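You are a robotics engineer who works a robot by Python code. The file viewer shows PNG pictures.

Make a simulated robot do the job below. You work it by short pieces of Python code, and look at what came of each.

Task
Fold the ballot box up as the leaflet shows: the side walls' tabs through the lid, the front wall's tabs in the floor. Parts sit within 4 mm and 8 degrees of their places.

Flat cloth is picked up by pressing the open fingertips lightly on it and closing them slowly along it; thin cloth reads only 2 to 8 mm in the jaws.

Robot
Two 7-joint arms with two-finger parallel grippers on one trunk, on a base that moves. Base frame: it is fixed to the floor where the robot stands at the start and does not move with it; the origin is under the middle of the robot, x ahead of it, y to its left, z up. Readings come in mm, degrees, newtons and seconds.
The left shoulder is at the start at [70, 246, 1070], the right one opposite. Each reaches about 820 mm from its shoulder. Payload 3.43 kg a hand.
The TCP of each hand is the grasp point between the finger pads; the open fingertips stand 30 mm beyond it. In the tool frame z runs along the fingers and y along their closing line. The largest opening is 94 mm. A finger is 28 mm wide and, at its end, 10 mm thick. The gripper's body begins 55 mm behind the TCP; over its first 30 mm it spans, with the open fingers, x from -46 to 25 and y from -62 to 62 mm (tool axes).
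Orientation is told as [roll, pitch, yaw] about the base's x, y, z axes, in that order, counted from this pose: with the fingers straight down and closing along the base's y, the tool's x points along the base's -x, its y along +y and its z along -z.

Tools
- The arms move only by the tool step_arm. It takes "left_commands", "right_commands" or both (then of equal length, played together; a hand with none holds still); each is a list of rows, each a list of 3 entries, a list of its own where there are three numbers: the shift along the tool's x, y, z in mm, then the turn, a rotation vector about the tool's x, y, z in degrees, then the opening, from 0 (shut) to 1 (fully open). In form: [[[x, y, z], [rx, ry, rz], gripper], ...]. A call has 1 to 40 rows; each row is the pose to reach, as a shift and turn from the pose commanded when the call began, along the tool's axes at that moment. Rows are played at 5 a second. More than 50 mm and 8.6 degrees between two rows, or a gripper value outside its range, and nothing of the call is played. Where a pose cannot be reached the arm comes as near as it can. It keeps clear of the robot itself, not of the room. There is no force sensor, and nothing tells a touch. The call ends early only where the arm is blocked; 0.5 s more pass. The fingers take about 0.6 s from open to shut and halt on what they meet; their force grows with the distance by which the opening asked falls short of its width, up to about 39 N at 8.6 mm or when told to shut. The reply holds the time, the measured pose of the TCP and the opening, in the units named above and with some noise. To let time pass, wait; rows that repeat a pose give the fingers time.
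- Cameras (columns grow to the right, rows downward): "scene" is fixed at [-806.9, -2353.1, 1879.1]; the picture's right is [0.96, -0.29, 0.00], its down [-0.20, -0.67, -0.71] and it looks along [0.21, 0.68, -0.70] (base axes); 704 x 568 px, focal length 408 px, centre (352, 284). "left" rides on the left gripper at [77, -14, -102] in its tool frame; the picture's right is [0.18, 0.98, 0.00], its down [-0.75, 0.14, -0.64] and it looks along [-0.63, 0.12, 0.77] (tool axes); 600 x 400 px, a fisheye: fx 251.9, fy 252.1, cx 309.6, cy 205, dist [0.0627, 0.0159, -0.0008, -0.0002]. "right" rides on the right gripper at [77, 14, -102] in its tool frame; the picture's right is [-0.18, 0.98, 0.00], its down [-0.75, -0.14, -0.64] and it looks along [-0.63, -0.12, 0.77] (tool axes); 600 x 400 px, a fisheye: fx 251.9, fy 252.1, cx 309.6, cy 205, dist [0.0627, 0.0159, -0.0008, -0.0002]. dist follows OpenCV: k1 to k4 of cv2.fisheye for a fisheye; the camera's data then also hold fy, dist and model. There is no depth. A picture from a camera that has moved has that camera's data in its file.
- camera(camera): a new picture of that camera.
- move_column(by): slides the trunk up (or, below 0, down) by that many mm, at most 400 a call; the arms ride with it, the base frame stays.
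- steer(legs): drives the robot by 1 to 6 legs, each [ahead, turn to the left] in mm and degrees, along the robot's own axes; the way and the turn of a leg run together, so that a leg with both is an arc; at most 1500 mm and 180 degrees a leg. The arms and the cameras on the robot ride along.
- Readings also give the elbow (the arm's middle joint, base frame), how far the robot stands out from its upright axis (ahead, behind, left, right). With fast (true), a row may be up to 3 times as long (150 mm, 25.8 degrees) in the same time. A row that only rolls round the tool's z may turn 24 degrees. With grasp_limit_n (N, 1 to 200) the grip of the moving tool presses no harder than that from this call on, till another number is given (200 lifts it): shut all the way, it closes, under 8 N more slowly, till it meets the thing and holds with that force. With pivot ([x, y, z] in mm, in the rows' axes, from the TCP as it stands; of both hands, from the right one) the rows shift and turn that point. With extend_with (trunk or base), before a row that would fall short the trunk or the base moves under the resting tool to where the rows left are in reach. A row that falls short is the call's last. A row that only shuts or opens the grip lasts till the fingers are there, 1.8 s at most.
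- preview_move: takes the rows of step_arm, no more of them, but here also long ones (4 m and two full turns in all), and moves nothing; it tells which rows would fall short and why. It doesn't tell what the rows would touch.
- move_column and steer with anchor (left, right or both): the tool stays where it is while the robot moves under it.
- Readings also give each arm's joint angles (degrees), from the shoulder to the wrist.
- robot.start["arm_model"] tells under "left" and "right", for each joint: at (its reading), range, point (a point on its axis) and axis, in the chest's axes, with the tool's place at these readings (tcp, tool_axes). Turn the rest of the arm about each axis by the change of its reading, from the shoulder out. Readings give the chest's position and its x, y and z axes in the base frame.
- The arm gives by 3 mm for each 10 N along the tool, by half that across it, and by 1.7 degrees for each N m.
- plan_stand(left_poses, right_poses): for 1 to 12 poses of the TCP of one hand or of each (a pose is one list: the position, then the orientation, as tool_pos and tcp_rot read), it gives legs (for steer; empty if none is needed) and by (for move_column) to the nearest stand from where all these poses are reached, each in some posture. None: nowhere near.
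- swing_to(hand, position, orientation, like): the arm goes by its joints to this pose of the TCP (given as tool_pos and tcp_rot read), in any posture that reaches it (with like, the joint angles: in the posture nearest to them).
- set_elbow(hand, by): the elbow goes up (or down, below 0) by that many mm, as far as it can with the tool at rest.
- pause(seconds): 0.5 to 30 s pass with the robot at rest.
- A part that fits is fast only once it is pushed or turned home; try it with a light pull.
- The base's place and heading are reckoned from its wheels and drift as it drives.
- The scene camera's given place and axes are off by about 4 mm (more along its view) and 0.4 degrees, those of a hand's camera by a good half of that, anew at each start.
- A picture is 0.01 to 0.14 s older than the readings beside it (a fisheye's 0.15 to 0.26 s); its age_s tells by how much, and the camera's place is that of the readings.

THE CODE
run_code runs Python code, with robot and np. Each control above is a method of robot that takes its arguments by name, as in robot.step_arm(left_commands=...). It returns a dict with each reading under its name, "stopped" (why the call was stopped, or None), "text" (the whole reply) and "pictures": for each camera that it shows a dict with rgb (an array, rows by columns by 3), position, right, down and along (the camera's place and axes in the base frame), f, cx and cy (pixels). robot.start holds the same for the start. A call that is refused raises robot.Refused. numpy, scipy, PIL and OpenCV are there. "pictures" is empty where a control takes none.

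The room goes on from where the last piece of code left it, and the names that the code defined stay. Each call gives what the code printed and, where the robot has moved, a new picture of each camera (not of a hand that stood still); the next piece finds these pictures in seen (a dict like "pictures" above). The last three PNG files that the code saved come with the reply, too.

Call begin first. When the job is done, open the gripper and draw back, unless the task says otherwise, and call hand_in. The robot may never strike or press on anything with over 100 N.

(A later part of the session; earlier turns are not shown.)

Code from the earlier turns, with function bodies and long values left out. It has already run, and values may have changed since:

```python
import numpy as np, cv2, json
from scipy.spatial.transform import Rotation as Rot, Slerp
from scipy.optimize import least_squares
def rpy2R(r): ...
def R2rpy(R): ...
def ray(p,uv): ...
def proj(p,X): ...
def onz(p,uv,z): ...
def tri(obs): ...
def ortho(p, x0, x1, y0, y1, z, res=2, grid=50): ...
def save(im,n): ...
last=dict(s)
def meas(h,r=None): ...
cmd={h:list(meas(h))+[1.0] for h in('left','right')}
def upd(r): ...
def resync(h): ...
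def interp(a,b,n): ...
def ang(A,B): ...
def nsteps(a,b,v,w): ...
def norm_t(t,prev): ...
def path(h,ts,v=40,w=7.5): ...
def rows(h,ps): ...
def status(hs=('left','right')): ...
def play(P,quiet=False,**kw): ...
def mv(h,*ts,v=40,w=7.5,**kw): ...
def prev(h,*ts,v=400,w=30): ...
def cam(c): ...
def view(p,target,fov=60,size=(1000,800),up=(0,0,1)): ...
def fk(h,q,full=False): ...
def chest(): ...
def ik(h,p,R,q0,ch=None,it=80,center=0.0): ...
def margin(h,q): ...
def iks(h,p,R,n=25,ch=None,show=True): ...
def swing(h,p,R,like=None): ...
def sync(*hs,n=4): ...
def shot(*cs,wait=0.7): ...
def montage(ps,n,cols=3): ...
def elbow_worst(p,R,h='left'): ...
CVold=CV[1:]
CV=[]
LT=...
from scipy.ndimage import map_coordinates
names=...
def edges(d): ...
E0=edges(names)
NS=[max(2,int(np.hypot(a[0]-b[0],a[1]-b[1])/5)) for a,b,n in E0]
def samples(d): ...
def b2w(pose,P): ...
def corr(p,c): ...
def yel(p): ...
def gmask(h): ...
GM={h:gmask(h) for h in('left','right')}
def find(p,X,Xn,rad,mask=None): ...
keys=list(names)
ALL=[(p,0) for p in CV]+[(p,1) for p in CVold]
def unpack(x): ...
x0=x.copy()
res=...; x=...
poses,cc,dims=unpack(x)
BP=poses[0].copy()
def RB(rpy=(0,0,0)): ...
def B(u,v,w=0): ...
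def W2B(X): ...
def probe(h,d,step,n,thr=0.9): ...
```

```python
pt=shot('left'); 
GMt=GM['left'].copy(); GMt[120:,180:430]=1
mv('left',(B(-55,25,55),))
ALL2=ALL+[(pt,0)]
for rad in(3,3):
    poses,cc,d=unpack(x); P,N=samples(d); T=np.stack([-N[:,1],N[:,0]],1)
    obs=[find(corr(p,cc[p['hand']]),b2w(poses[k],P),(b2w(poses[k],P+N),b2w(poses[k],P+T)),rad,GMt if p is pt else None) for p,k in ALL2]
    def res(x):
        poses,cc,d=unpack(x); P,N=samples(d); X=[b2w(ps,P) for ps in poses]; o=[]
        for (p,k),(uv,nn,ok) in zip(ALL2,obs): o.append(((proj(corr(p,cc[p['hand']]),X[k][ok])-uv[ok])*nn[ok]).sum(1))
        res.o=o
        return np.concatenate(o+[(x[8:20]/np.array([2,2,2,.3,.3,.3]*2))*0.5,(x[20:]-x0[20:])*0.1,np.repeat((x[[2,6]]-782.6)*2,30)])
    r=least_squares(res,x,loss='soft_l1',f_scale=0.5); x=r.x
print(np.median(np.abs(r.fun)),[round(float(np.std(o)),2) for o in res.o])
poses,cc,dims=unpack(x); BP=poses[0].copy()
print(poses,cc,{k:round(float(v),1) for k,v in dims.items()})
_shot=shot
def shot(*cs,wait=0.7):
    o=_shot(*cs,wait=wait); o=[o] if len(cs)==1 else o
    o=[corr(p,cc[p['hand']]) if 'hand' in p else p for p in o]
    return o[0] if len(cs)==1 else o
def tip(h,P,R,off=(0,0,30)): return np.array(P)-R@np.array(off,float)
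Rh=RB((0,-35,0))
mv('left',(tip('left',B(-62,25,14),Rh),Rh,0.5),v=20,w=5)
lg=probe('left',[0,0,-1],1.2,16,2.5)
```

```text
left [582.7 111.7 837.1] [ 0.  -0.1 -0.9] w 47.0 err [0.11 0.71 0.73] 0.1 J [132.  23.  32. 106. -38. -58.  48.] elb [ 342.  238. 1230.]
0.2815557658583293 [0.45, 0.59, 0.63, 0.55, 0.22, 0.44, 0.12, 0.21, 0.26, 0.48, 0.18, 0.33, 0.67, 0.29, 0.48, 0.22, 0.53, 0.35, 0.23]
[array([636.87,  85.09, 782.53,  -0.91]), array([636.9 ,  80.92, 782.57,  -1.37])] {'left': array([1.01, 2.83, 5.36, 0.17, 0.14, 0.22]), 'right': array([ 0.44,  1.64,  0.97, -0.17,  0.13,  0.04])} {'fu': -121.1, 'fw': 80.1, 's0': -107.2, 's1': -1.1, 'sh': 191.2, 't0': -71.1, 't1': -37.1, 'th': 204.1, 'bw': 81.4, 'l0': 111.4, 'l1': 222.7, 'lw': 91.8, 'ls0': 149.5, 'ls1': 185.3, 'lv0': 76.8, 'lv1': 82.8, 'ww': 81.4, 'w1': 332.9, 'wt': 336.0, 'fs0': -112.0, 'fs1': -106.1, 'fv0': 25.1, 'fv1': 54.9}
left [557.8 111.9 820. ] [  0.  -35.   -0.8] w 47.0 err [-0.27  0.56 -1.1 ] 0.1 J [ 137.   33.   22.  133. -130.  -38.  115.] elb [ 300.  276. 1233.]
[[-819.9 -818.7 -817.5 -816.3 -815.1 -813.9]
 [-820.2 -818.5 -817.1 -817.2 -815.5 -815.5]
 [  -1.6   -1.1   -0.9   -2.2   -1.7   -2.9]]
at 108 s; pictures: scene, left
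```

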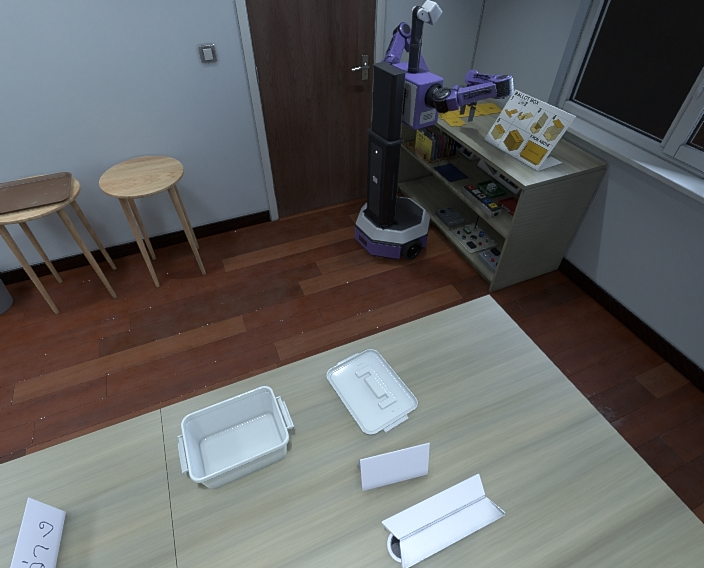

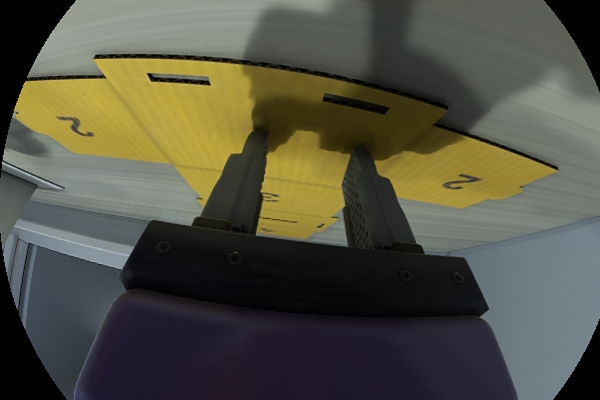

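```python
mv('left',(cmd['left'][0]-[0,0,3],),(None,))
PR=(0,-47,30); PL=(0,47,30)
Rr_=RB((6,0,0))
mv('right',(tip('right',B(-54,-210,40),Rr_,PR),Rr_,1),(tip('right',B(-54,-210,4),Rr_,PR),),v=25)
def probe(h,d,step,n,thr=1.5):
    d=np.array(d,float); d/=np.linalg.norm(d); log=[]
    for i in range(n):
        t=cmd[h][0]+d*step
        if not mv(h,(t,),(t,),quiet=True): break
        e=(meas(h)[0]-cmd[h][0])@d
        log.append((cmd[h][0]@d,meas(h)[0]@d,e))
        if i>0 and e-np.median([l[2] for l in log[:3]])<-thr: break
    print(np.array(log).T); return log
lg=probe('right',[0,0,-1],1,12,1.5)
def pt_(h,off):
    p,R=meas(h); return W2B(p+R@np.array(off,float))
print(pt_('right',PR)); status()
```

```text
left [558.4 113.1 815.2] [  0.1 -35.3  -0.8] w 47.0 err [0.33 1.76 4.3 ] 0.4 J [ 135.   34.   22.  133. -131.  -39.  116.] elb [ 304.  278. 1229.]
right [579.9 -81.1 820.9] [ 6.1  0.  -1. ] w 94.1 err [-0.32 -0.67 -0.37] 0.1 J [102.  26.  68. 108. -63. -76. 117.] elb [ 575. -419. 1118.]
[[-820.27 -819.27 -818.27 -817.27 -816.27 -815.27 -814.27 -813.27]
 [-820.9  -820.   -817.7  -817.3  -816.3  -816.1  -815.8  -815.7 ]
 [  -0.63   -0.73    0.57   -0.03   -0.03   -0.83   -1.53   -2.43]]
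[ -53.15 -210.34   -1.35]
left [558.4 113.  815.2] [  0.1 -35.3  -0.8] w 47.0 err [0.33 1.66 4.3 ] 0.4 J [ 135.   34.   22.  133. -132.  -39.  116.] elb [ 307.  280. 1227.]
right [581.  -80.6 815.7] [ 5.7 -0.1 -0.9] w 94.1 err [ 0.78 -0.17  2.43] 0.3 J [102.  25.  67. 108. -64. -76. 117.] elb [ 576. -416. 1116.]
at 114 s; pictures: scene, right
```

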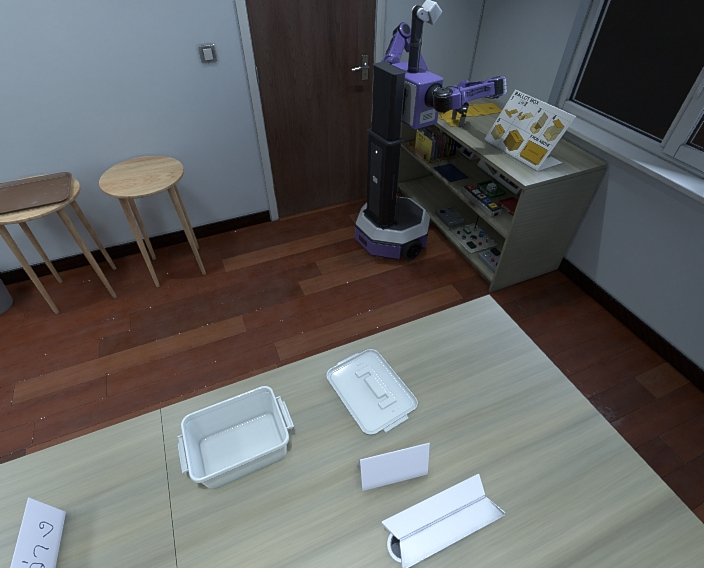

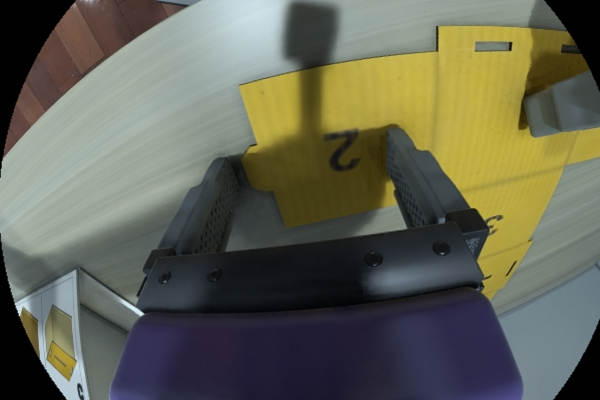

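```python
Rr_=RB((4,0,0))
mv('right',(tip('right',B(-54,-209,0),Rr_,PR),Rr_),(tip('right',B(-54,-209,-2.2),Rr_,PR),),(None,))
print(pt_('right',PR))
for v_ in(-206,-204.5,-203,-201.5):
    mv('right',(tip('right',B(-54,v_,-2.2),Rr_,PR),),(None,),quiet=True); print(v_,pt_('right',PR),last['right_grip_width'],meas('left')[0])
pl,pr=shot('left','right')
save(view(pl,B(-54,-200,10),40)['rgb'],'a.png')
save(view(pr,B(-54,-200,0),40,up=(1,0,0))['rgb'],'b.png')
```

```text
right [580.4 -77.6 813.3] [ 3.9 -0.1 -0.9] w 93.5 err [ 0.14  0.64 -0.23] 0.1 J [102.  24.  67. 106. -63. -78. 118.] elb [ 579. -410. 1113.]
[ -53.8  -208.41   -2.35]
-206 [ -53.48 -208.32   -1.1 ] 94.1 [558.4 113.  815.2]
-204.5 [ -55.11 -206.65   -2.3 ] 94.1 [558.4 113.  815.2]
-203 [ -54.7  -206.56   -2.34] 94.1 [558.4 113.  815.2]
-201.5 [ -53.83 -203.45   -1.74] 94.1 [558.4 113.  815.2]
at 119 s; pictures: scene, right, a.png, b.png
```

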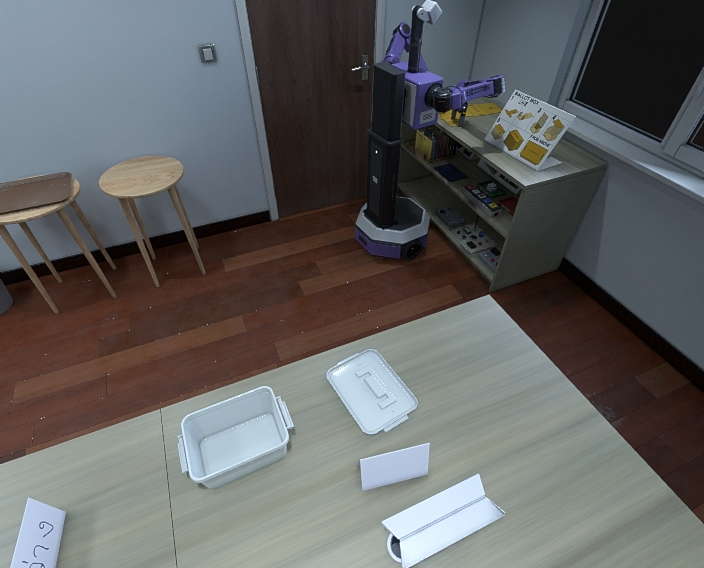

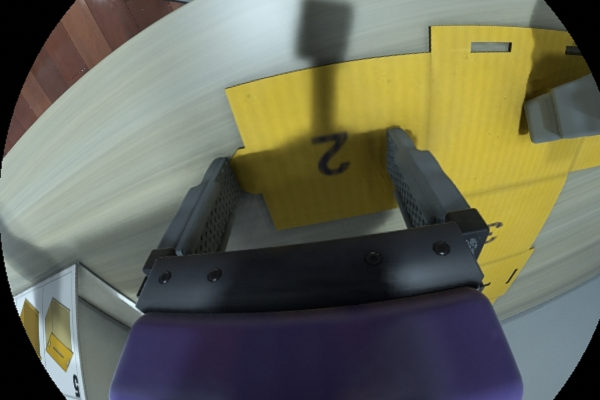

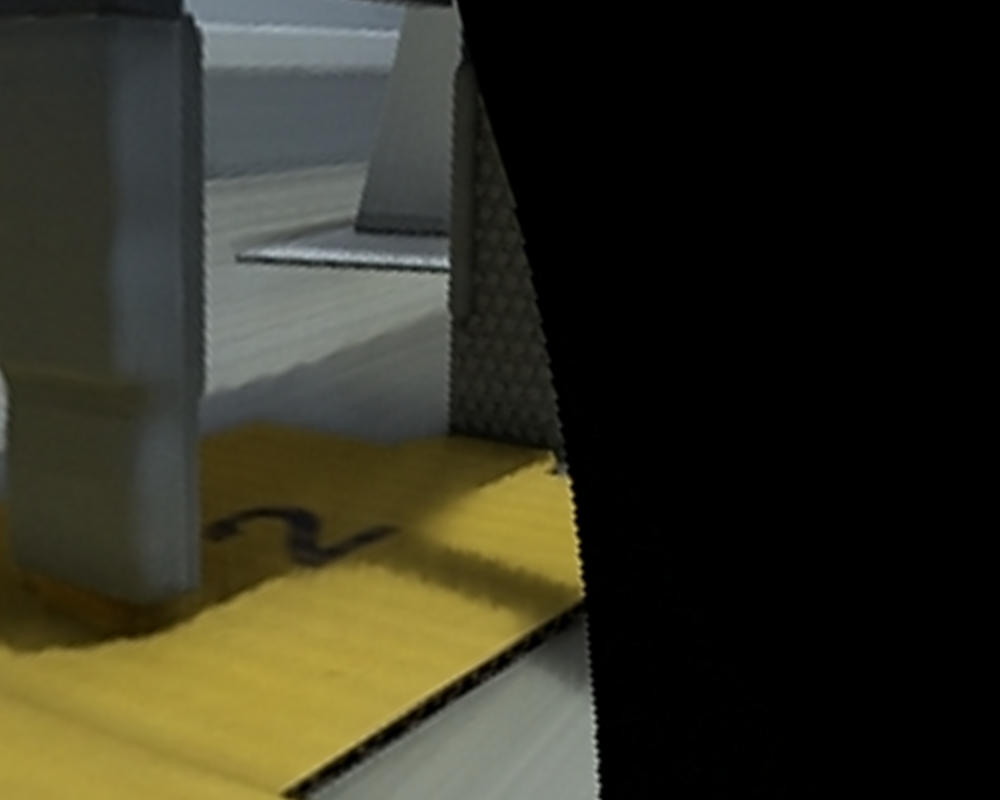

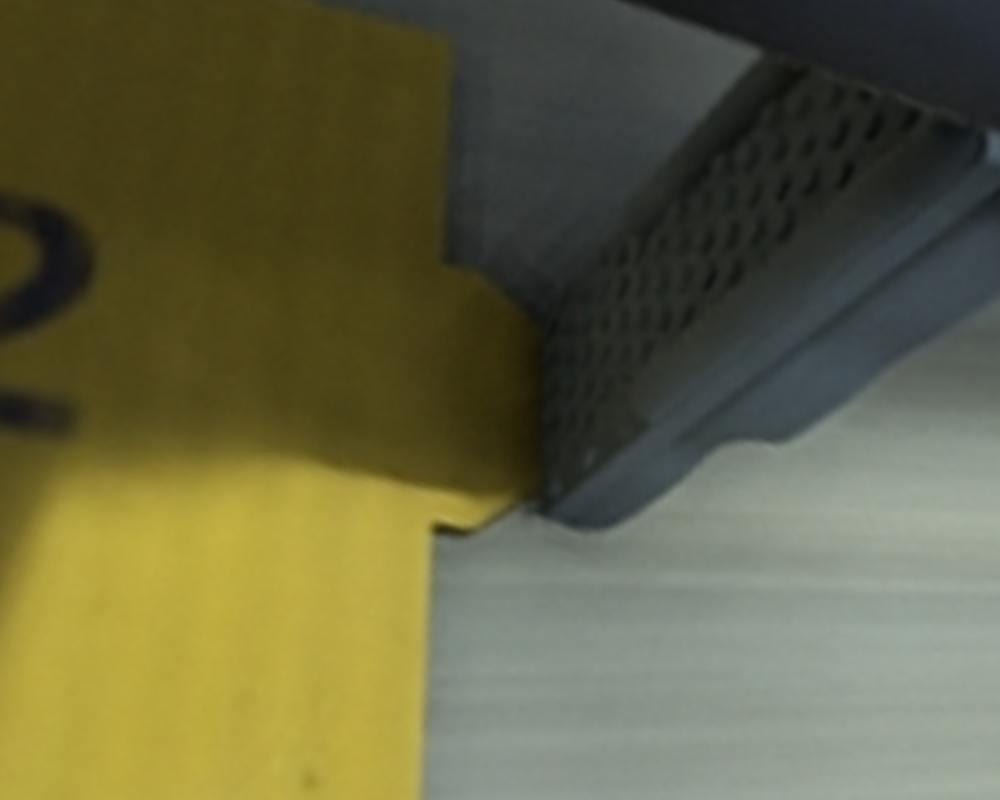

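```python
def arcR(th,r,al,u=-54,sg=-1,w0=-1.5):
    R=RB((-sg*al,0,0)); t=np.radians(th)
    return (tip('',B(u,sg*(80+r*np.cos(t)),w0+r*np.sin(t)),R,(0,sg*47,30)),R)
mv('right',*[arcR(th,121,4+th*0.4) for th in(0,1.5,3,5,7.5,10,12.5,15)])
pl,pr=shot('left','right')
print(pt_('right',PR))
save(view(pl,B(-54,-140,30),70)['rgb'],'a.png')
```

```text
right [581.3 -72.1 848.7] [ 9.4  0.1 -0.8] w 94.1 err [ 0.91 -2.26 -1.35] 0.6 J [104.  27.  71. 109. -61. -76. 116.] elb [ 574. -426. 1124.]
[ -52.94 -199.42   29.1 ]
at 121 s; pictures: scene, right, a.png
```

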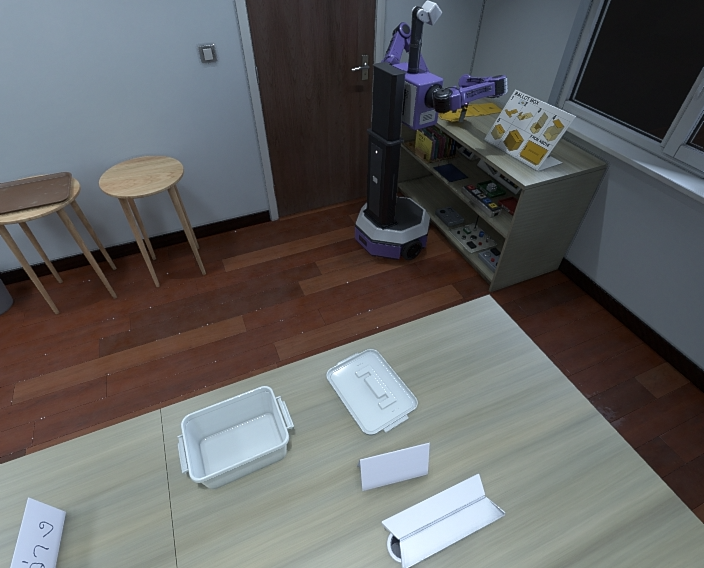

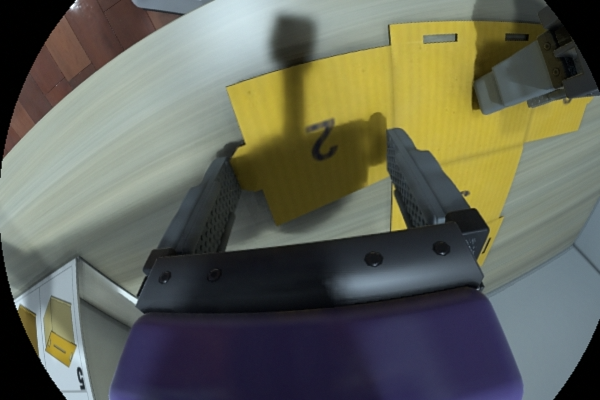

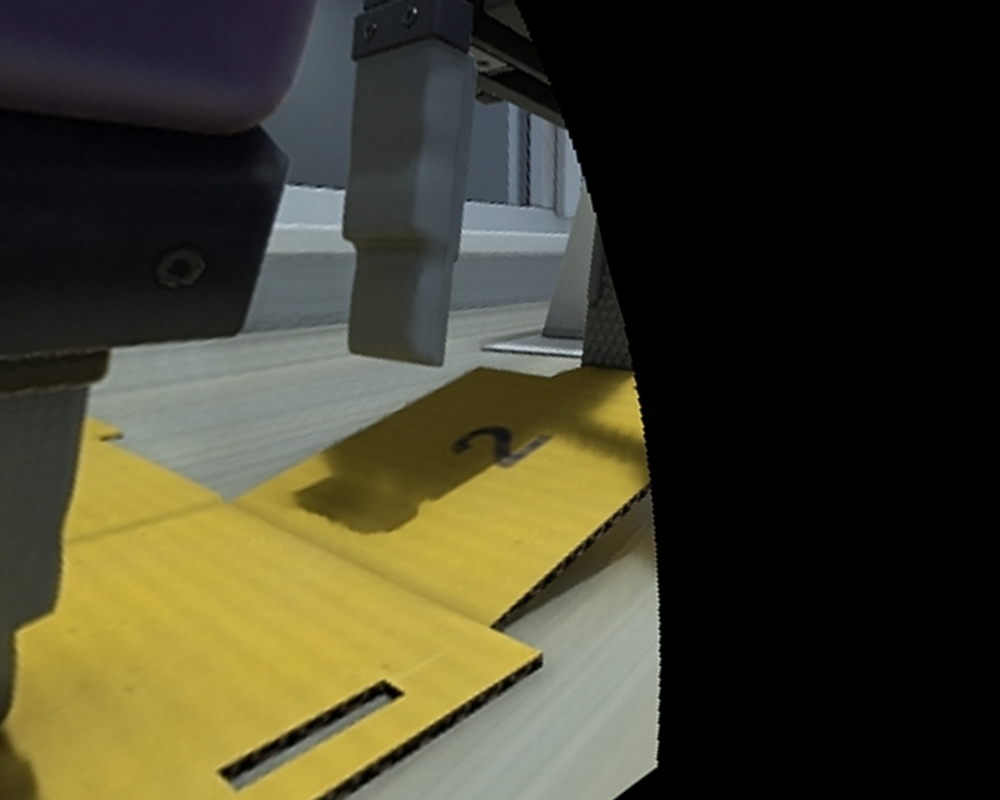

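```python
mv('right',*[arcR(th,r_,al) for th,r_,al in[(18,121,12),(22,121,14),(26,121,16),(30,121,18),(34,121,20),(38,120.5,22),(42,120,24),(46,119,25),(50,118,25),(55,117,25),(60,116,25),(65,115,25),(70,114,25)]])
pl1,pr1=shot('left','right')
print(pt_('right',PR))
mv('right',*[arcR(th,r_,al) for th,r_,al in[(65,114,25),(60,114,25),(55,114,25),(50,114,25),(45,114,25)]])
pl,pr=shot('left','right')
montage([pl1,pr1,pl,pr],'a.png',2)
```

```text
right [579.8  -2.4 933.9] [24.8  0.  -1. ] w 94.1 err [-1.66  0.72 -1.3 ] 0.2 J [106.  26.  80. 106. -60. -69. 114.] elb [ 570. -418. 1137.]
[ -55.76 -118.58  104.27]
right [580.7 -43.  908.4] [24.9  0.  -0.9] w 94.1 err [-0.09  1.73 -0.29] 0.1 J [104.  34.  78. 113. -65. -66. 112.] elb [ 569. -456. 1125.]
at 128 s; pictures: scene, right, a.png
```

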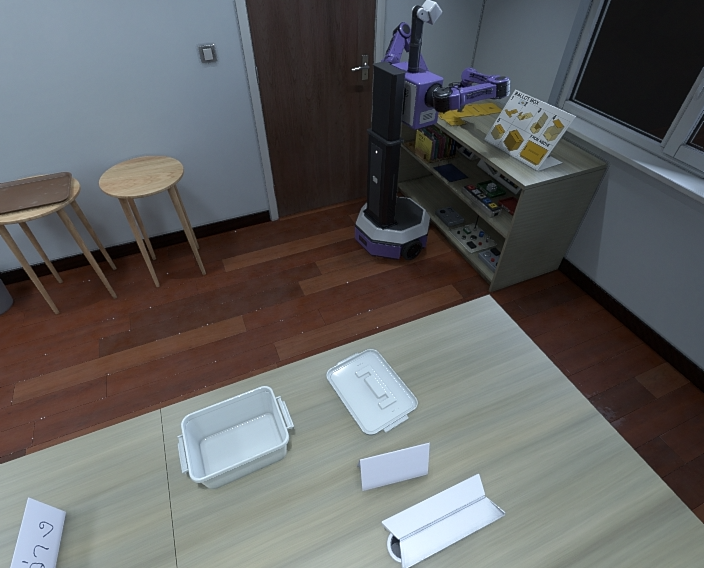

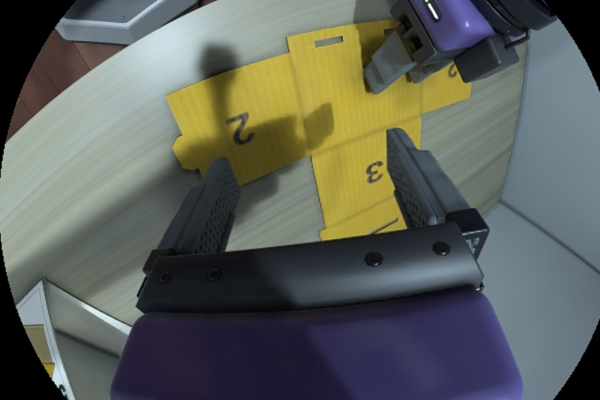

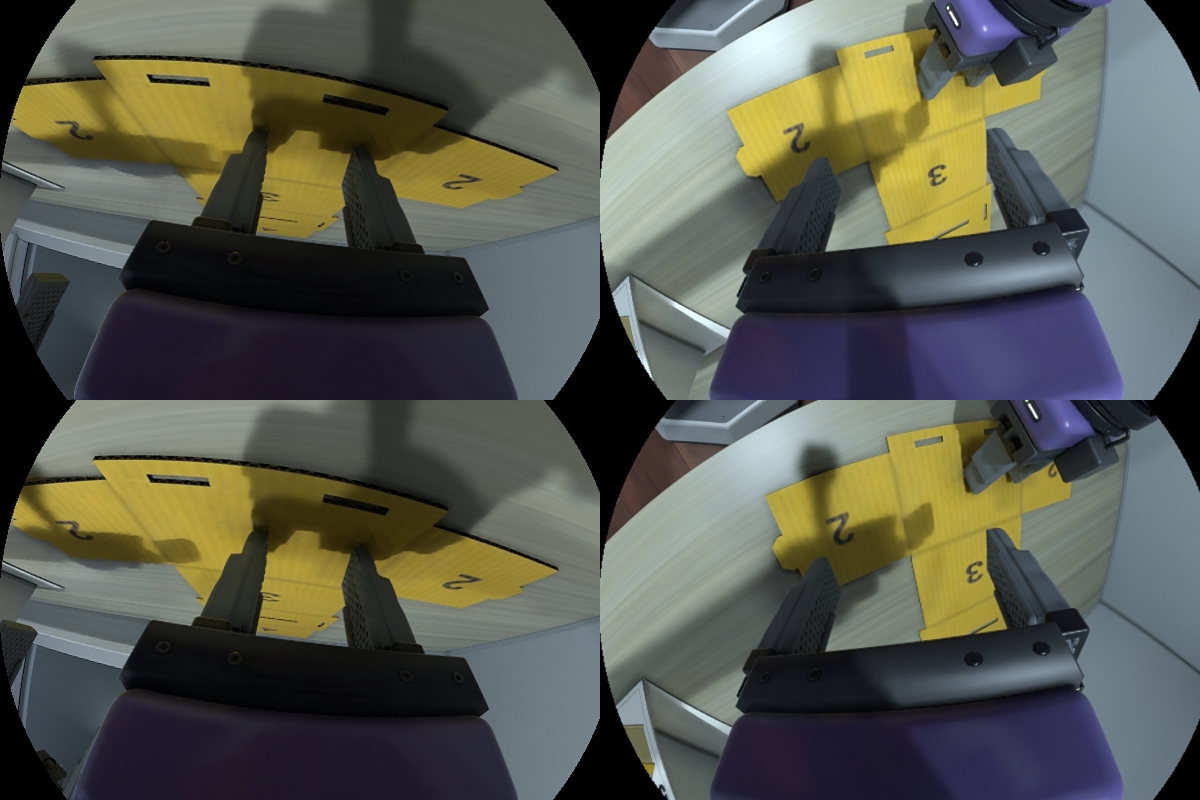

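```python
TH=3.0; HW=-1.5
def rotm(ax,a): return Rot.from_rotvec(np.array(ax,float)*a,degrees=True).as_matrix()
def hinge(pt,ax,a):
    R=rotm(ax,a); T=np.eye(4); T[:3,:3]=R; T[:3,3]=np.array(pt)-R@np.array(pt); return T
GEO=dict(hv=80.0,hb=0.0,hl=111.5,hf=222.5,hw=-1.5)
def frames(st,G=None):
    G=G or GEO; hw=G['hw']
    T0=np.eye(4); T0[:3,:3]=rotm([0,0,1],st['a'])@rotm([0,1,0],st.get('pi',0))@rotm([1,0,0],st.get('ro',0)); T0[:3,3]=[st['x'],st['y'],st['z']]
    F={'floor':T0,'L':T0@hinge((0,G['hv'],hw),(1,0,0),st['L']),'R':T0@hinge((0,-G['hv'],hw),(-1,0,0),st['R'])}
    F['back']=T0@hinge((G['hb'],0,hw),(0,-1,0),st['back']); F['lid']=F['back']@hinge((G['hl'],0,hw),(0,-1,0),st['lid']); F['front']=F['lid']@hinge((G['hf'],0,hw),(0,-1,0),st['front'])
    return F
def rect(u0,u1,v0,v1): return [(u0,v0),(u1,v0),(u1,v1),(u0,v1),(u0,v0)]
sL=[(-1.1,80),(-1.1,191.2),(-37.1,191.2),(-37.1,196.5),(-44.5,204.1),(-63.7,204.1),(-71.1,196.5),(-71.1,191.2),(-107.2,191.2),(-107.2,80)]
# outlines run counter-clockwise (holes clockwise)
OUT={'floor':[[(0,80.1),(-121.1,80.1),(-121.1,-80.1),(0,-80.1)],rect(-112,-106.1,25.1,54.9)[::-1],rect(-112,-106.1,-54.9,-25.1)[::-1]],
 'L':[sL],'R':[[(u,-v) for u,v in sL][::-1]],
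 'back':[[(0,-81.4),(111.4,-81.4)],[(111.4,81.4),(0,81.4)]],
 'lid':[[(111.4,-81.4),(111.4,-91.8),(222.7,-91.8),(222.7,-81.4)],[(222.7,81.4),(222.7,91.8),(111.4,91.8),(111.4,81.4)],rect(149.5,185.3,76.8,82.8)[::-1],rect(149.5,185.3,-82.8,-76.8)[::-1]],
 'front':[[(222.7,-81.4),(332.9,-81.4),(332.9,-53),(336,-51),(336,-29),(332.9,-27),(332.9,27),(336,29),(336,51),(332.9,53),(332.9,81.4),(222.7,81.4)]]}
def pan_samples(k,step=3,marg=2.5):
    P=[];T=[]
    for pl_ in OUT[k]:
        for a,b in zip(pl_[:-1],pl_[1:]):
            a=np.array(a);b=np.array(b); l=np.linalg.norm(b-a)
            if l<2*marg+0.5: continue
            t=(b-a)/l
            for s_ in np.linspace(marg,l-marg,max(1,int((l-2*marg)/step)+1)): P.append(a+t*s_);T.append(t)
    P=np.array(P);T=np.array(T); return P,T,np.stack([T[:,1],-T[:,0]],1)
PS={k:pan_samples(k) for k in OUT}
def app(T,P,w):
    P=np.atleast_2d(P); return np.c_[P[:,:2],np.full(len(P),w)]@T[:3,:3].T+T[:3,3]
def facew(T,p): return 0.0 if (p['position']-T[:3,3])@T[:3,2]>-1.5 else -TH
def overlay(p,st,sc=2,ks=None,pts=None):
    im=cv2.resize(p['rgb'],None,fx=sc,fy=sc,interpolation=cv2.INTER_CUBIC) if sc!=1 else p['rgb'].copy(); F=frames(st)
    for k in ks or OUT:
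        w=facew(F[k],p)
        for pl_ in OUT[k]:
            for a,b in zip(pl_[:-1],pl_[1:]):
                n=max(2,int(np.linalg.norm(np.subtract(a,b))/4)+1)
                X=app(F[k],np.linspace(a,b,n),w); X=X[(X-p['position'])@p['along']>5]
                if len(X)==0: continue
                for q in (proj(p,X)+.5)*sc-.5:
                    if np.abs(q).max()<5000: cv2.circle(im,(int(round(q[0])),int(round(q[1]))),1,(255,0,0),-1)
    return im
def gmask_now(p):
    h=p['hand']; m=GM[h].copy(); return m
def fit(ps,st,free,ks=None,rads=(8,5,3,2.5),verbose=True,masks=None):
    st=dict(st); ks=ks or list(OUT)
    for rad in rads:
        F=frames(st); obs=[]
        for j,p in enumerate(ps):
            for k in ks:
                P,T,N=PS[k]; w=facew(F[k],p); X=app(F[k],P,w)
                uv,nn,ok=find(p,X,(app(F[k],P+N,w),app(F[k],P+T,w)),rad,None if masks is None else masks[j])
                ok&=(X-p['position'])@p['along']>5
                vd=X-p['position']; vd/=np.linalg.norm(vd,axis=1)[:,None]; ok&=np.abs(vd@F[k][:3,2])>0.12
                ok&=~occluded(F,p['position'],X,k)
                if ok.any(): obs.append((p,k,P[ok],w,uv[ok],nn[ok]))
        z0=np.array([st[f] for f in free],float)
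        def res(z):
            s2=dict(st,**dict(zip(free,z))); F=frames(s2)
            return np.concatenate([((proj(p,app(F[k],P,w))-uv)*nn).sum(1) for p,k,P,w,uv,nn in obs]+[(z-z0)*0.02])
        r=least_squares(res,z0,loss='cauchy',f_scale=max(0.6,rad/5)); st.update(zip(free,map(float,r.x)))
    if verbose:
        cnt={}
        for p,k,P,w,uv,nn in obs: cnt[k]=cnt.get(k,0)+len(P)
        print({f:round(st[f],2) for f in free},'med',round(float(np.median(np.abs(r.fun))),2),cnt)
    return st
RECT={'floor':[(-121,0,-80,80)],'L':[(-107,-1,80,191),(-68,-40,191,204)],'R':[(-107,-1,-191,-80),(-68,-40,-204,-191)],'back':[(0,111.4,-81.4,81.4)],'lid':[(111.4,222.7,-91.8,91.8)],'front':[(222.7,333,-81.4,81.4)]}
def occluded(F,c,X,k0):
    o=np.zeros(len(X),bool)
    for k,rs in RECT.items():
        if k==k0: continue
        Ti=np.linalg.inv(F[k]); a=Ti[:3,:3]@c+Ti[:3,3]; b=X@Ti[:3,:3].T+Ti[:3,3]
        t=(-1.5-a[2])/(b[:,2]-a[2]+1e-9); q=a+(b-a)*t[:,None]
        for u0,u1,v0,v1 in rs: o|=(t>0)&(t<0.985)&(q[:,0]>u0-2)&(q[:,0]<u1+2)&(q[:,1]>v0-2)&(q[:,1]<v1+2)
    return o
ST=dict(x=BP[0],y=BP[1],z=BP[2],a=BP[3],L=0,R=2,back=0,lid=0,front=0,pi=0,ro=0)
ST=fit([pr,pr1],ST,['x','y','a','R'])
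fit([pl],ST,['x','y','a','z','R','L'],ks=['floor','L','R'])
save(overlay(pr,ST),'a.png');save(overlay(pl,ST),'b.png')
```

```text
{'x': 636.26, 'y': 84.92, 'a': -0.61, 'R': 1.84} med 0.18 {'floor': 123, 'L': 92, 'R': 128, 'back': 84, 'lid': 23}
{'x': 637.08, 'y': 86.46, 'a': -0.73, 'z': 783.93, 'R': 2.29, 'L': -0.08} med 0.1 {'floor': 67, 'L': 68, 'R': 56}
at 128 s; pictures: a.png, b.png
```

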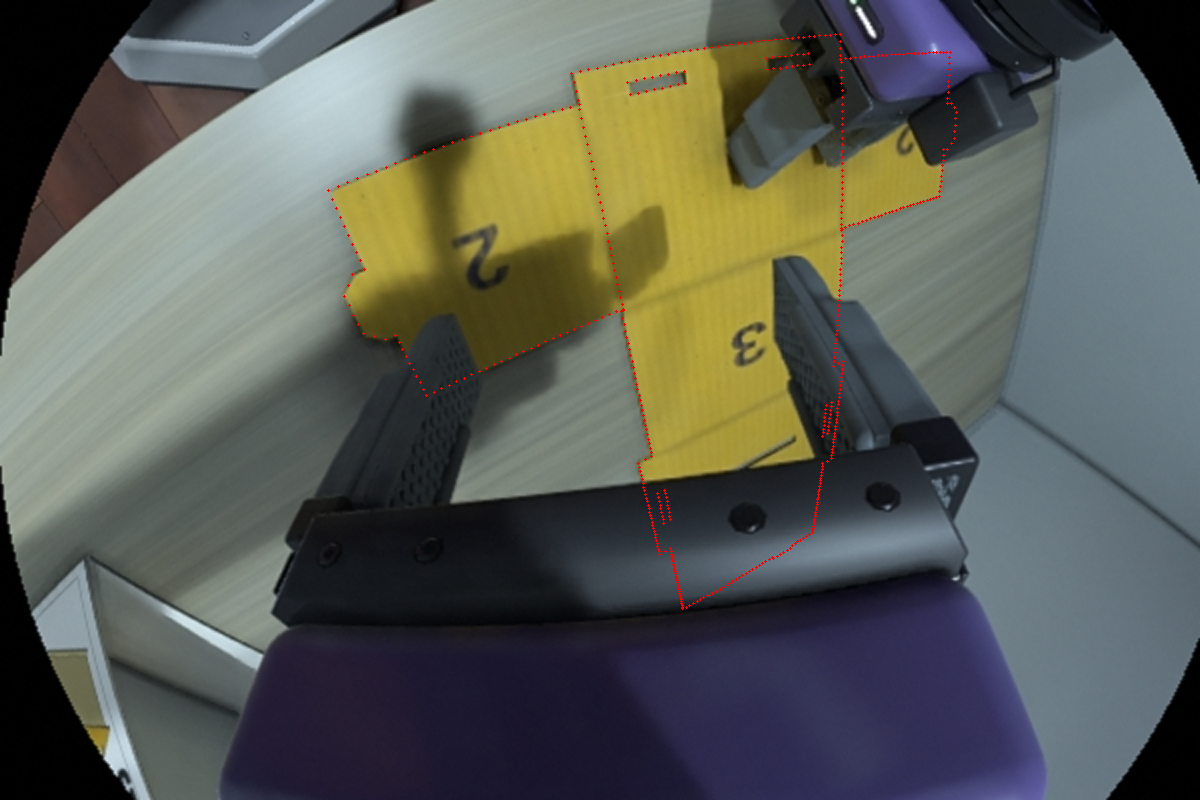

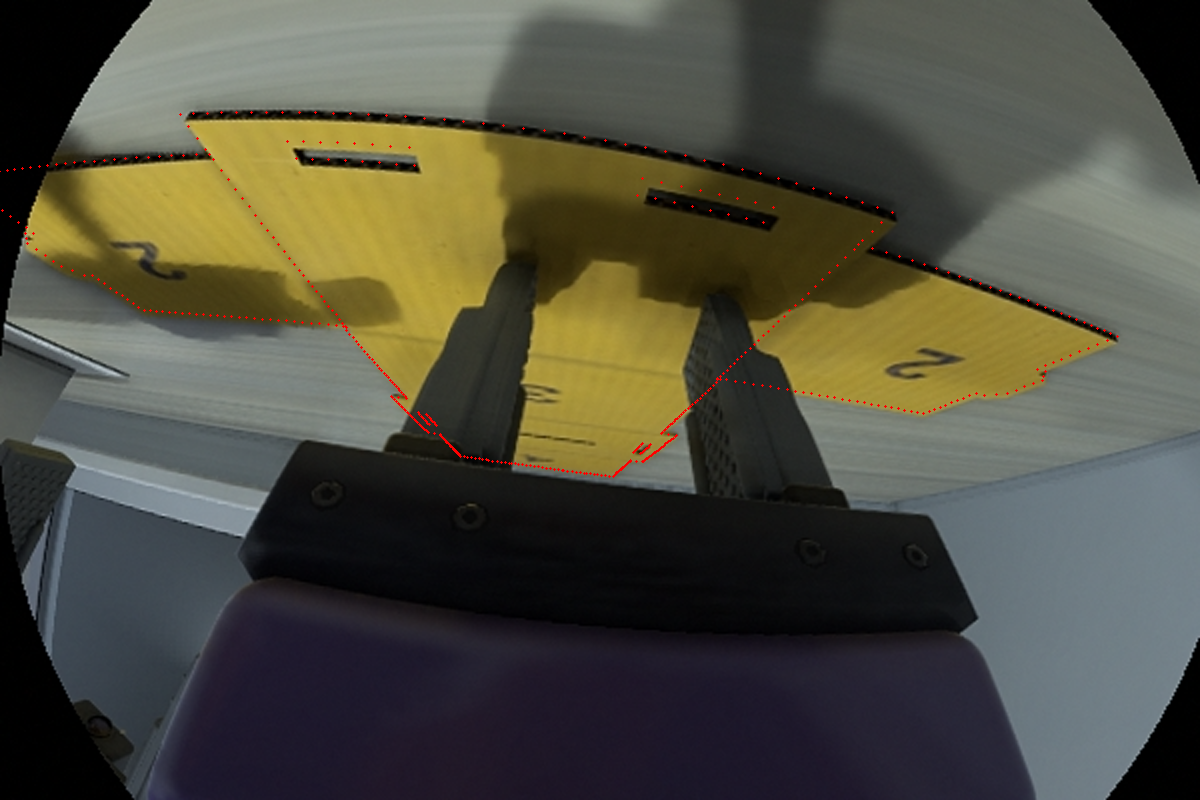

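```python
Rr_=RB((8,0,0))
mv('right',(tip('right',B(-54,-215,40),Rr_,PR),Rr_),(tip('right',B(-54,-210,3),Rr_,PR),),(tip('right',B(-54,-208,-1.2),Rr_,PR),),(None,),v=20,w=5)
print(pt_('right',PR))
mv('right',arcR(0.2,124,8),arcR(0.2,122.5,8),arcR(0.2,121.5,8),(None,))
print(pt_('right',PR))
mv('right',*[arcR(th,r_,al) for th,r_,al in[(2,121.5,10),(4,121.5,13),(6,121.5,16),(8,121,19),(10,121,22),(12,121,25),(14,120.5,28),(16,120,31),(18,119.5,34),(20,119,37),(22,118,40),(24,116,40),(26,114,40),(28,112,40)]])
pl,pr=shot('left','right')
print(pt_('right',PR))
ST=fit([pr],dict(ST,R=32),['R'],ks=['R'],rads=(14,8,5,3))
save(overlay(pr,ST),'a.png')
```

```text
right [581.2 -80.2 817. ] [ 8.1  0.  -0.8] w 94.1 err [ 0.96 -0.53 -0.57] 0.2 J [102.  27.  68. 109. -65. -75. 116.] elb [ 577. -421. 1110.]
[ -52.95 -208.45   -1.85]
right [580.6 -74.2 817.8] [ 7.9  0.  -0.8] w 94.1 err [ 0.26 -1.03  0.1 ] 0.2 J [102.  26.  68. 108. -64. -75. 116.] elb [ 577. -421. 1109.]
[ -53.64 -202.59   -0.9 ]
right [580.2 -75.5 886.5] [39.8 -0.2 -0.9] w 94.1 err [-0.09  0.7  -0.3 ] 0.3 J [ 96.  49.  78. 123. -78. -48. 103.] elb [ 548. -530. 1085.]
[ -53.72 -178.08   50.91]
{'R': 30.91} med 0.61 {'R': 74}
at 134 s; pictures: scene, right, a.png
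```

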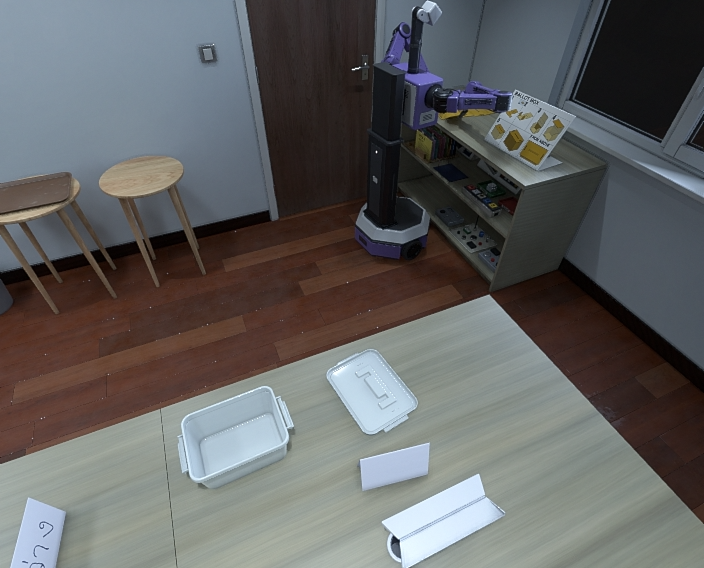

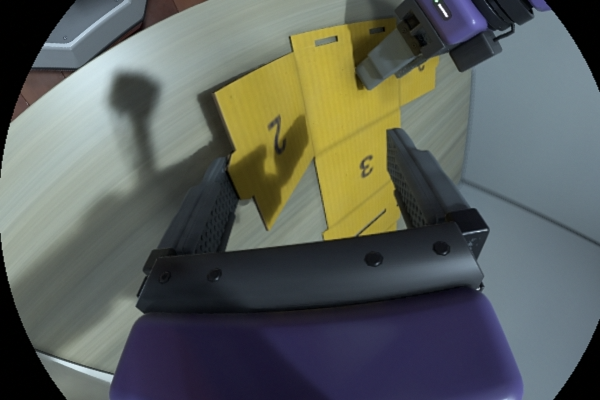

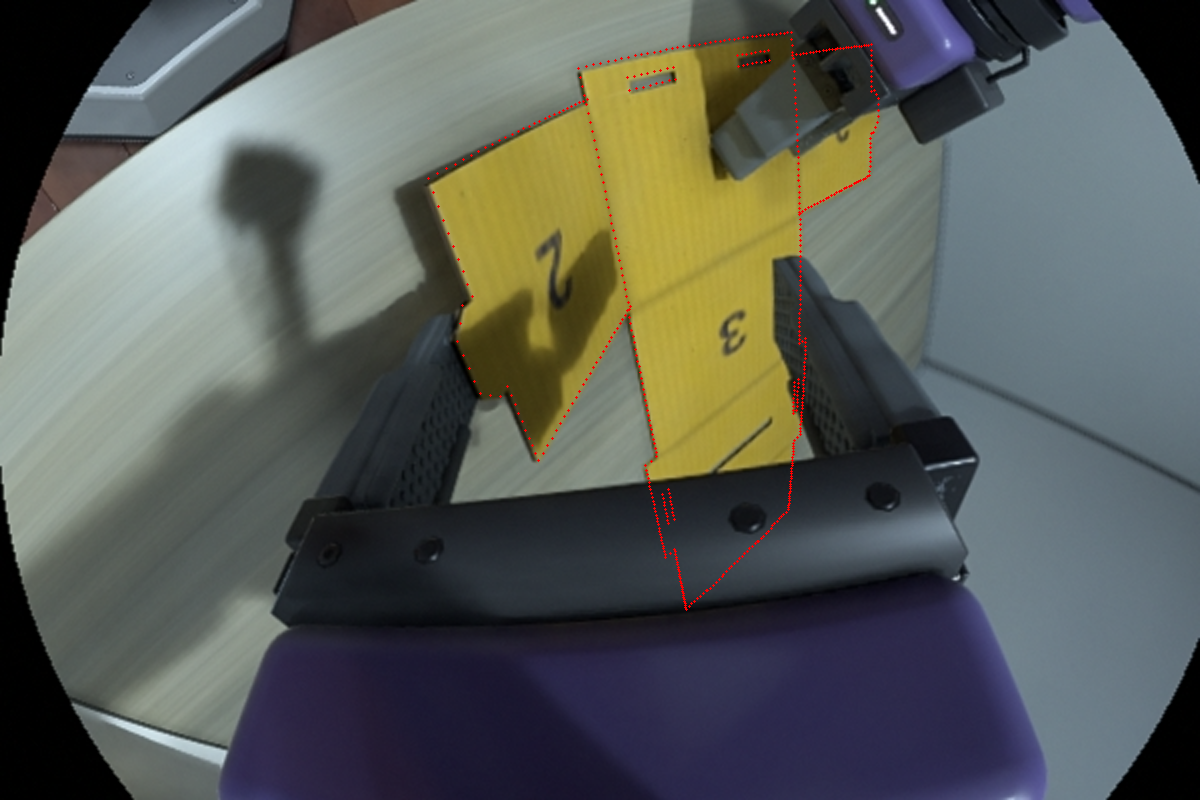

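```python
mv('right',*[arcR(th,r_,al) for th,r_,al in[(32,110,40),(36,108,40),(42,106,40),(50,105,40),(58,105,38),(66,105,36),(74,105,34),(82,105,32),(90,105,30)]])
pl1,pr1=shot('left','right')
print(pt_('right',PR))
mv('right',*[arcR(th,105,30) for th in(85,80,75,70,65,60,55)])
pl,pr=shot('left','right')
montage([pl1,pr1,pl,pr],'a.png',2)
```

```text
right [581.8  30.8 936. ] [29.8 -0.2 -0.6] w 94.1 err [-0.21 -0.86  0.49] 0.4 J [104.  22.  80. 102. -64. -63. 112.] elb [ 573. -397. 1131.]
[-53.98 -80.85 104.14]
right [582.1 -28.6 914.6] [30.1 -0.3 -0.7] w 94.1 err [ 1.05 -0.04 -1.92] 0.4 J [103.  34.  79. 113. -68. -62. 111.] elb [ 568. -458. 1120.]
at 140 s; pictures: scene, right, a.png
```

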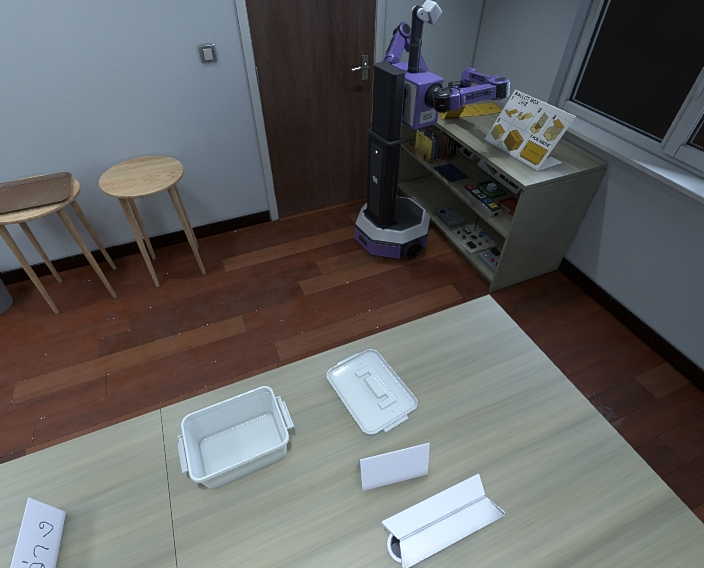

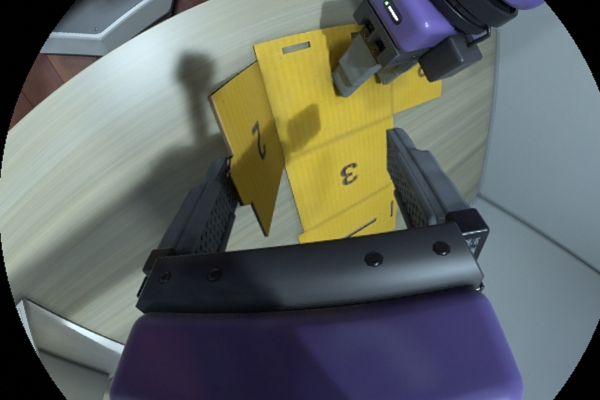

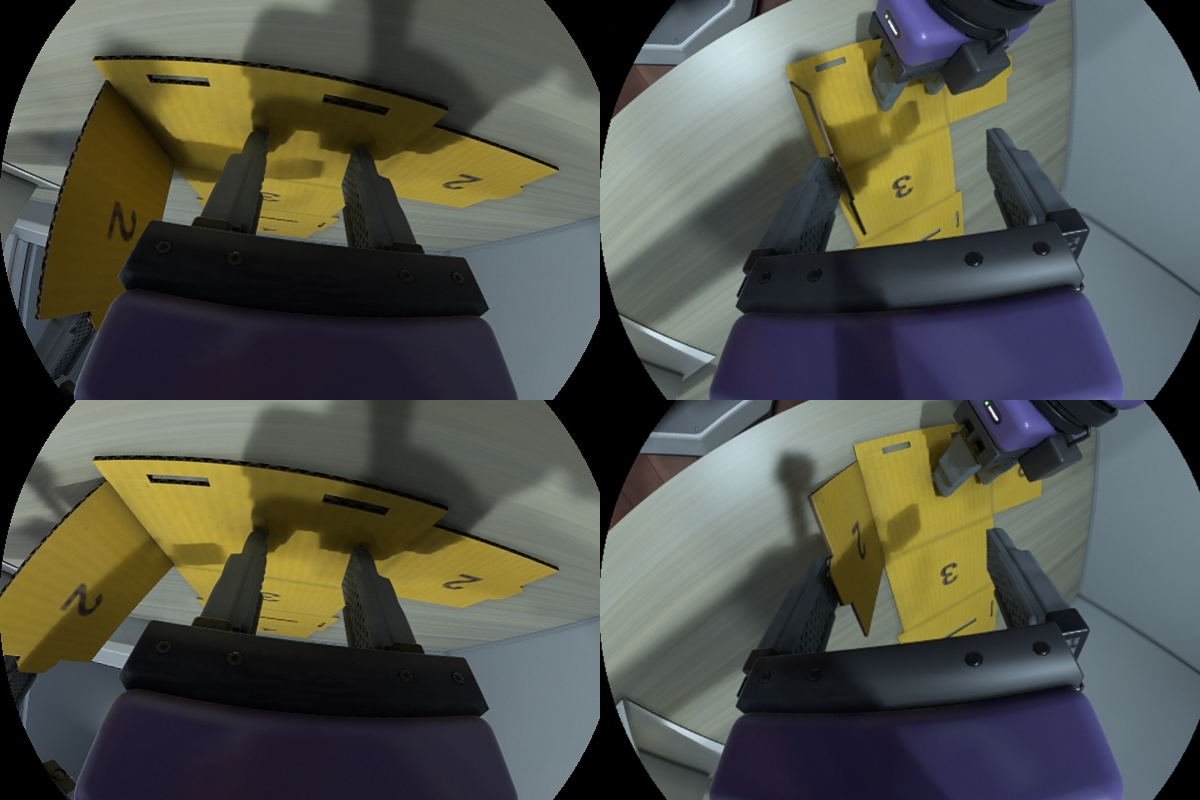

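```python
SL=fit([pl],dict(ST,x=637.08,y=86.46,a=-0.73,z=783.93,R=56),['R'],ks=['R'],rads=(14,8,5,3))
fit([pl1],dict(SL,R=90),['R'],ks=['R'],rads=(14,8,5,3))
for th in(45,35,25):
    mv('right',arcR(th+5,105,35),arcR(th,105,35),quiet=True)
    pl=shot('left'); SL=fit([pl],dict(SL,R=SL['R']-4),['R'],ks=['R'],rads=(30,14,8,5,3))
upd(robot.pause(seconds=5))
pl=shot('left'); SL=fit([pl],SL,['R'],ks=['R'],rads=(8,5,3))
save(overlay(pl,SL),'a.png')
```

```text
{'R': 57.19} med 0.76 {'R': 36}
{'R': 91.06} med 0.22 {'R': 6}
{'R': 57.1} med 0.74 {'R': 36}
{'R': 57.09} med 0.69 {'R': 36}
{'R': 57.14} med 0.71 {'R': 36}
{'R': 57.13} med 0.7 {'R': 36}
at 150 s; pictures: scene, right, a.png
```

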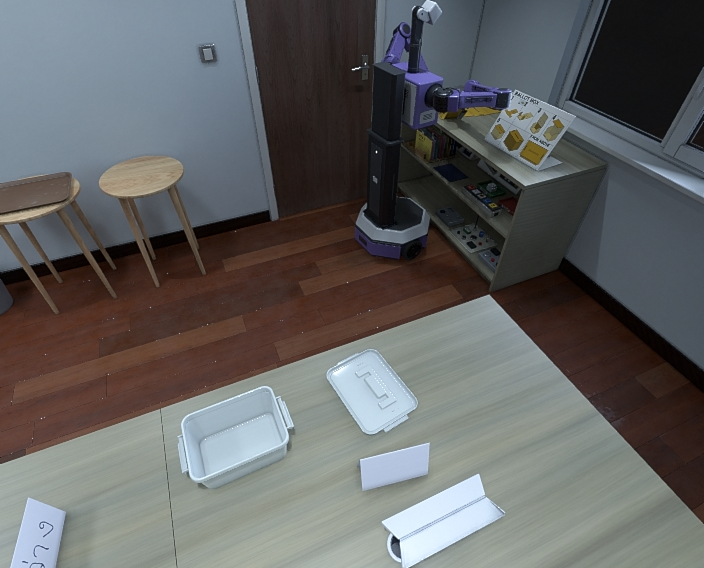

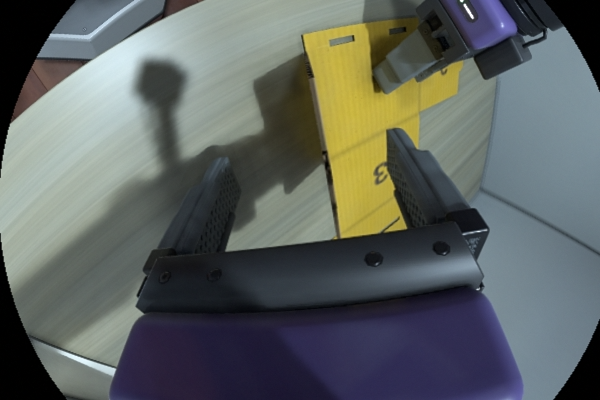

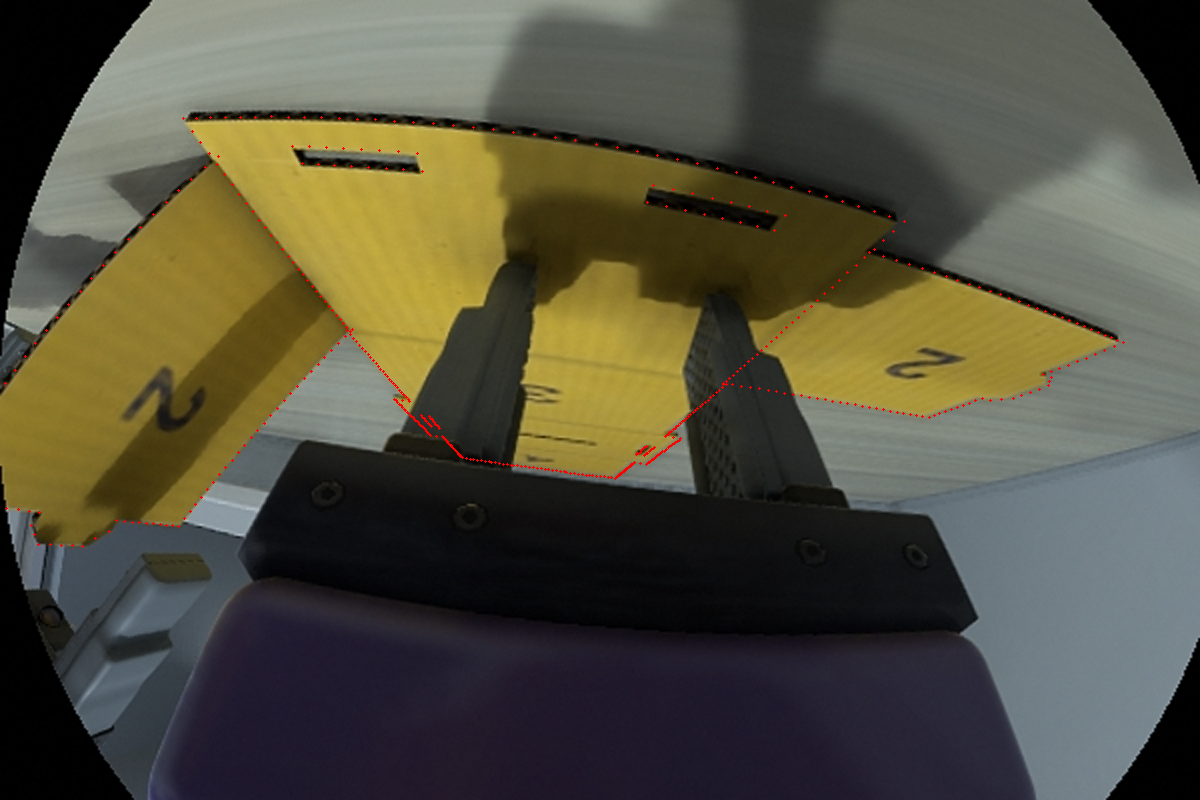

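```python
mv('right',*[arcR(th,105,30) for th in(40,55,65,75,85,90)])
upd(robot.pause(seconds=20))
print(pt_('right',PR))
mv('right',*[arcR(th,105,30) for th in(85,80,75,70,65,60,55,50)])
pl=shot('left'); SL=fit([pl],SL,['R'],ks=['R'],rads=(30,14,8,5,3))
save(overlay(pl,SL),'a.png')
```

```text
right [581.3  32.4 936.2] [29.9  0.1 -0.8] w 94.1 err [-0.71  0.74  0.69] 0.2 J [104.  22.  81. 102. -63. -63. 112.] elb [ 573. -397. 1131.]
[-54.52 -79.38 104.15]
right [582.5 -35.6 911.3] [30.1  0.  -0.7] w 94.1 err [1.57 0.23 0.36] 0.2 J [103.  35.  79. 114. -68. -61. 111.] elb [ 569. -466. 1113.]
{'R': 68.83} med 0.38 {'R': 32}
at 174 s; pictures: scene, right, a.png
```

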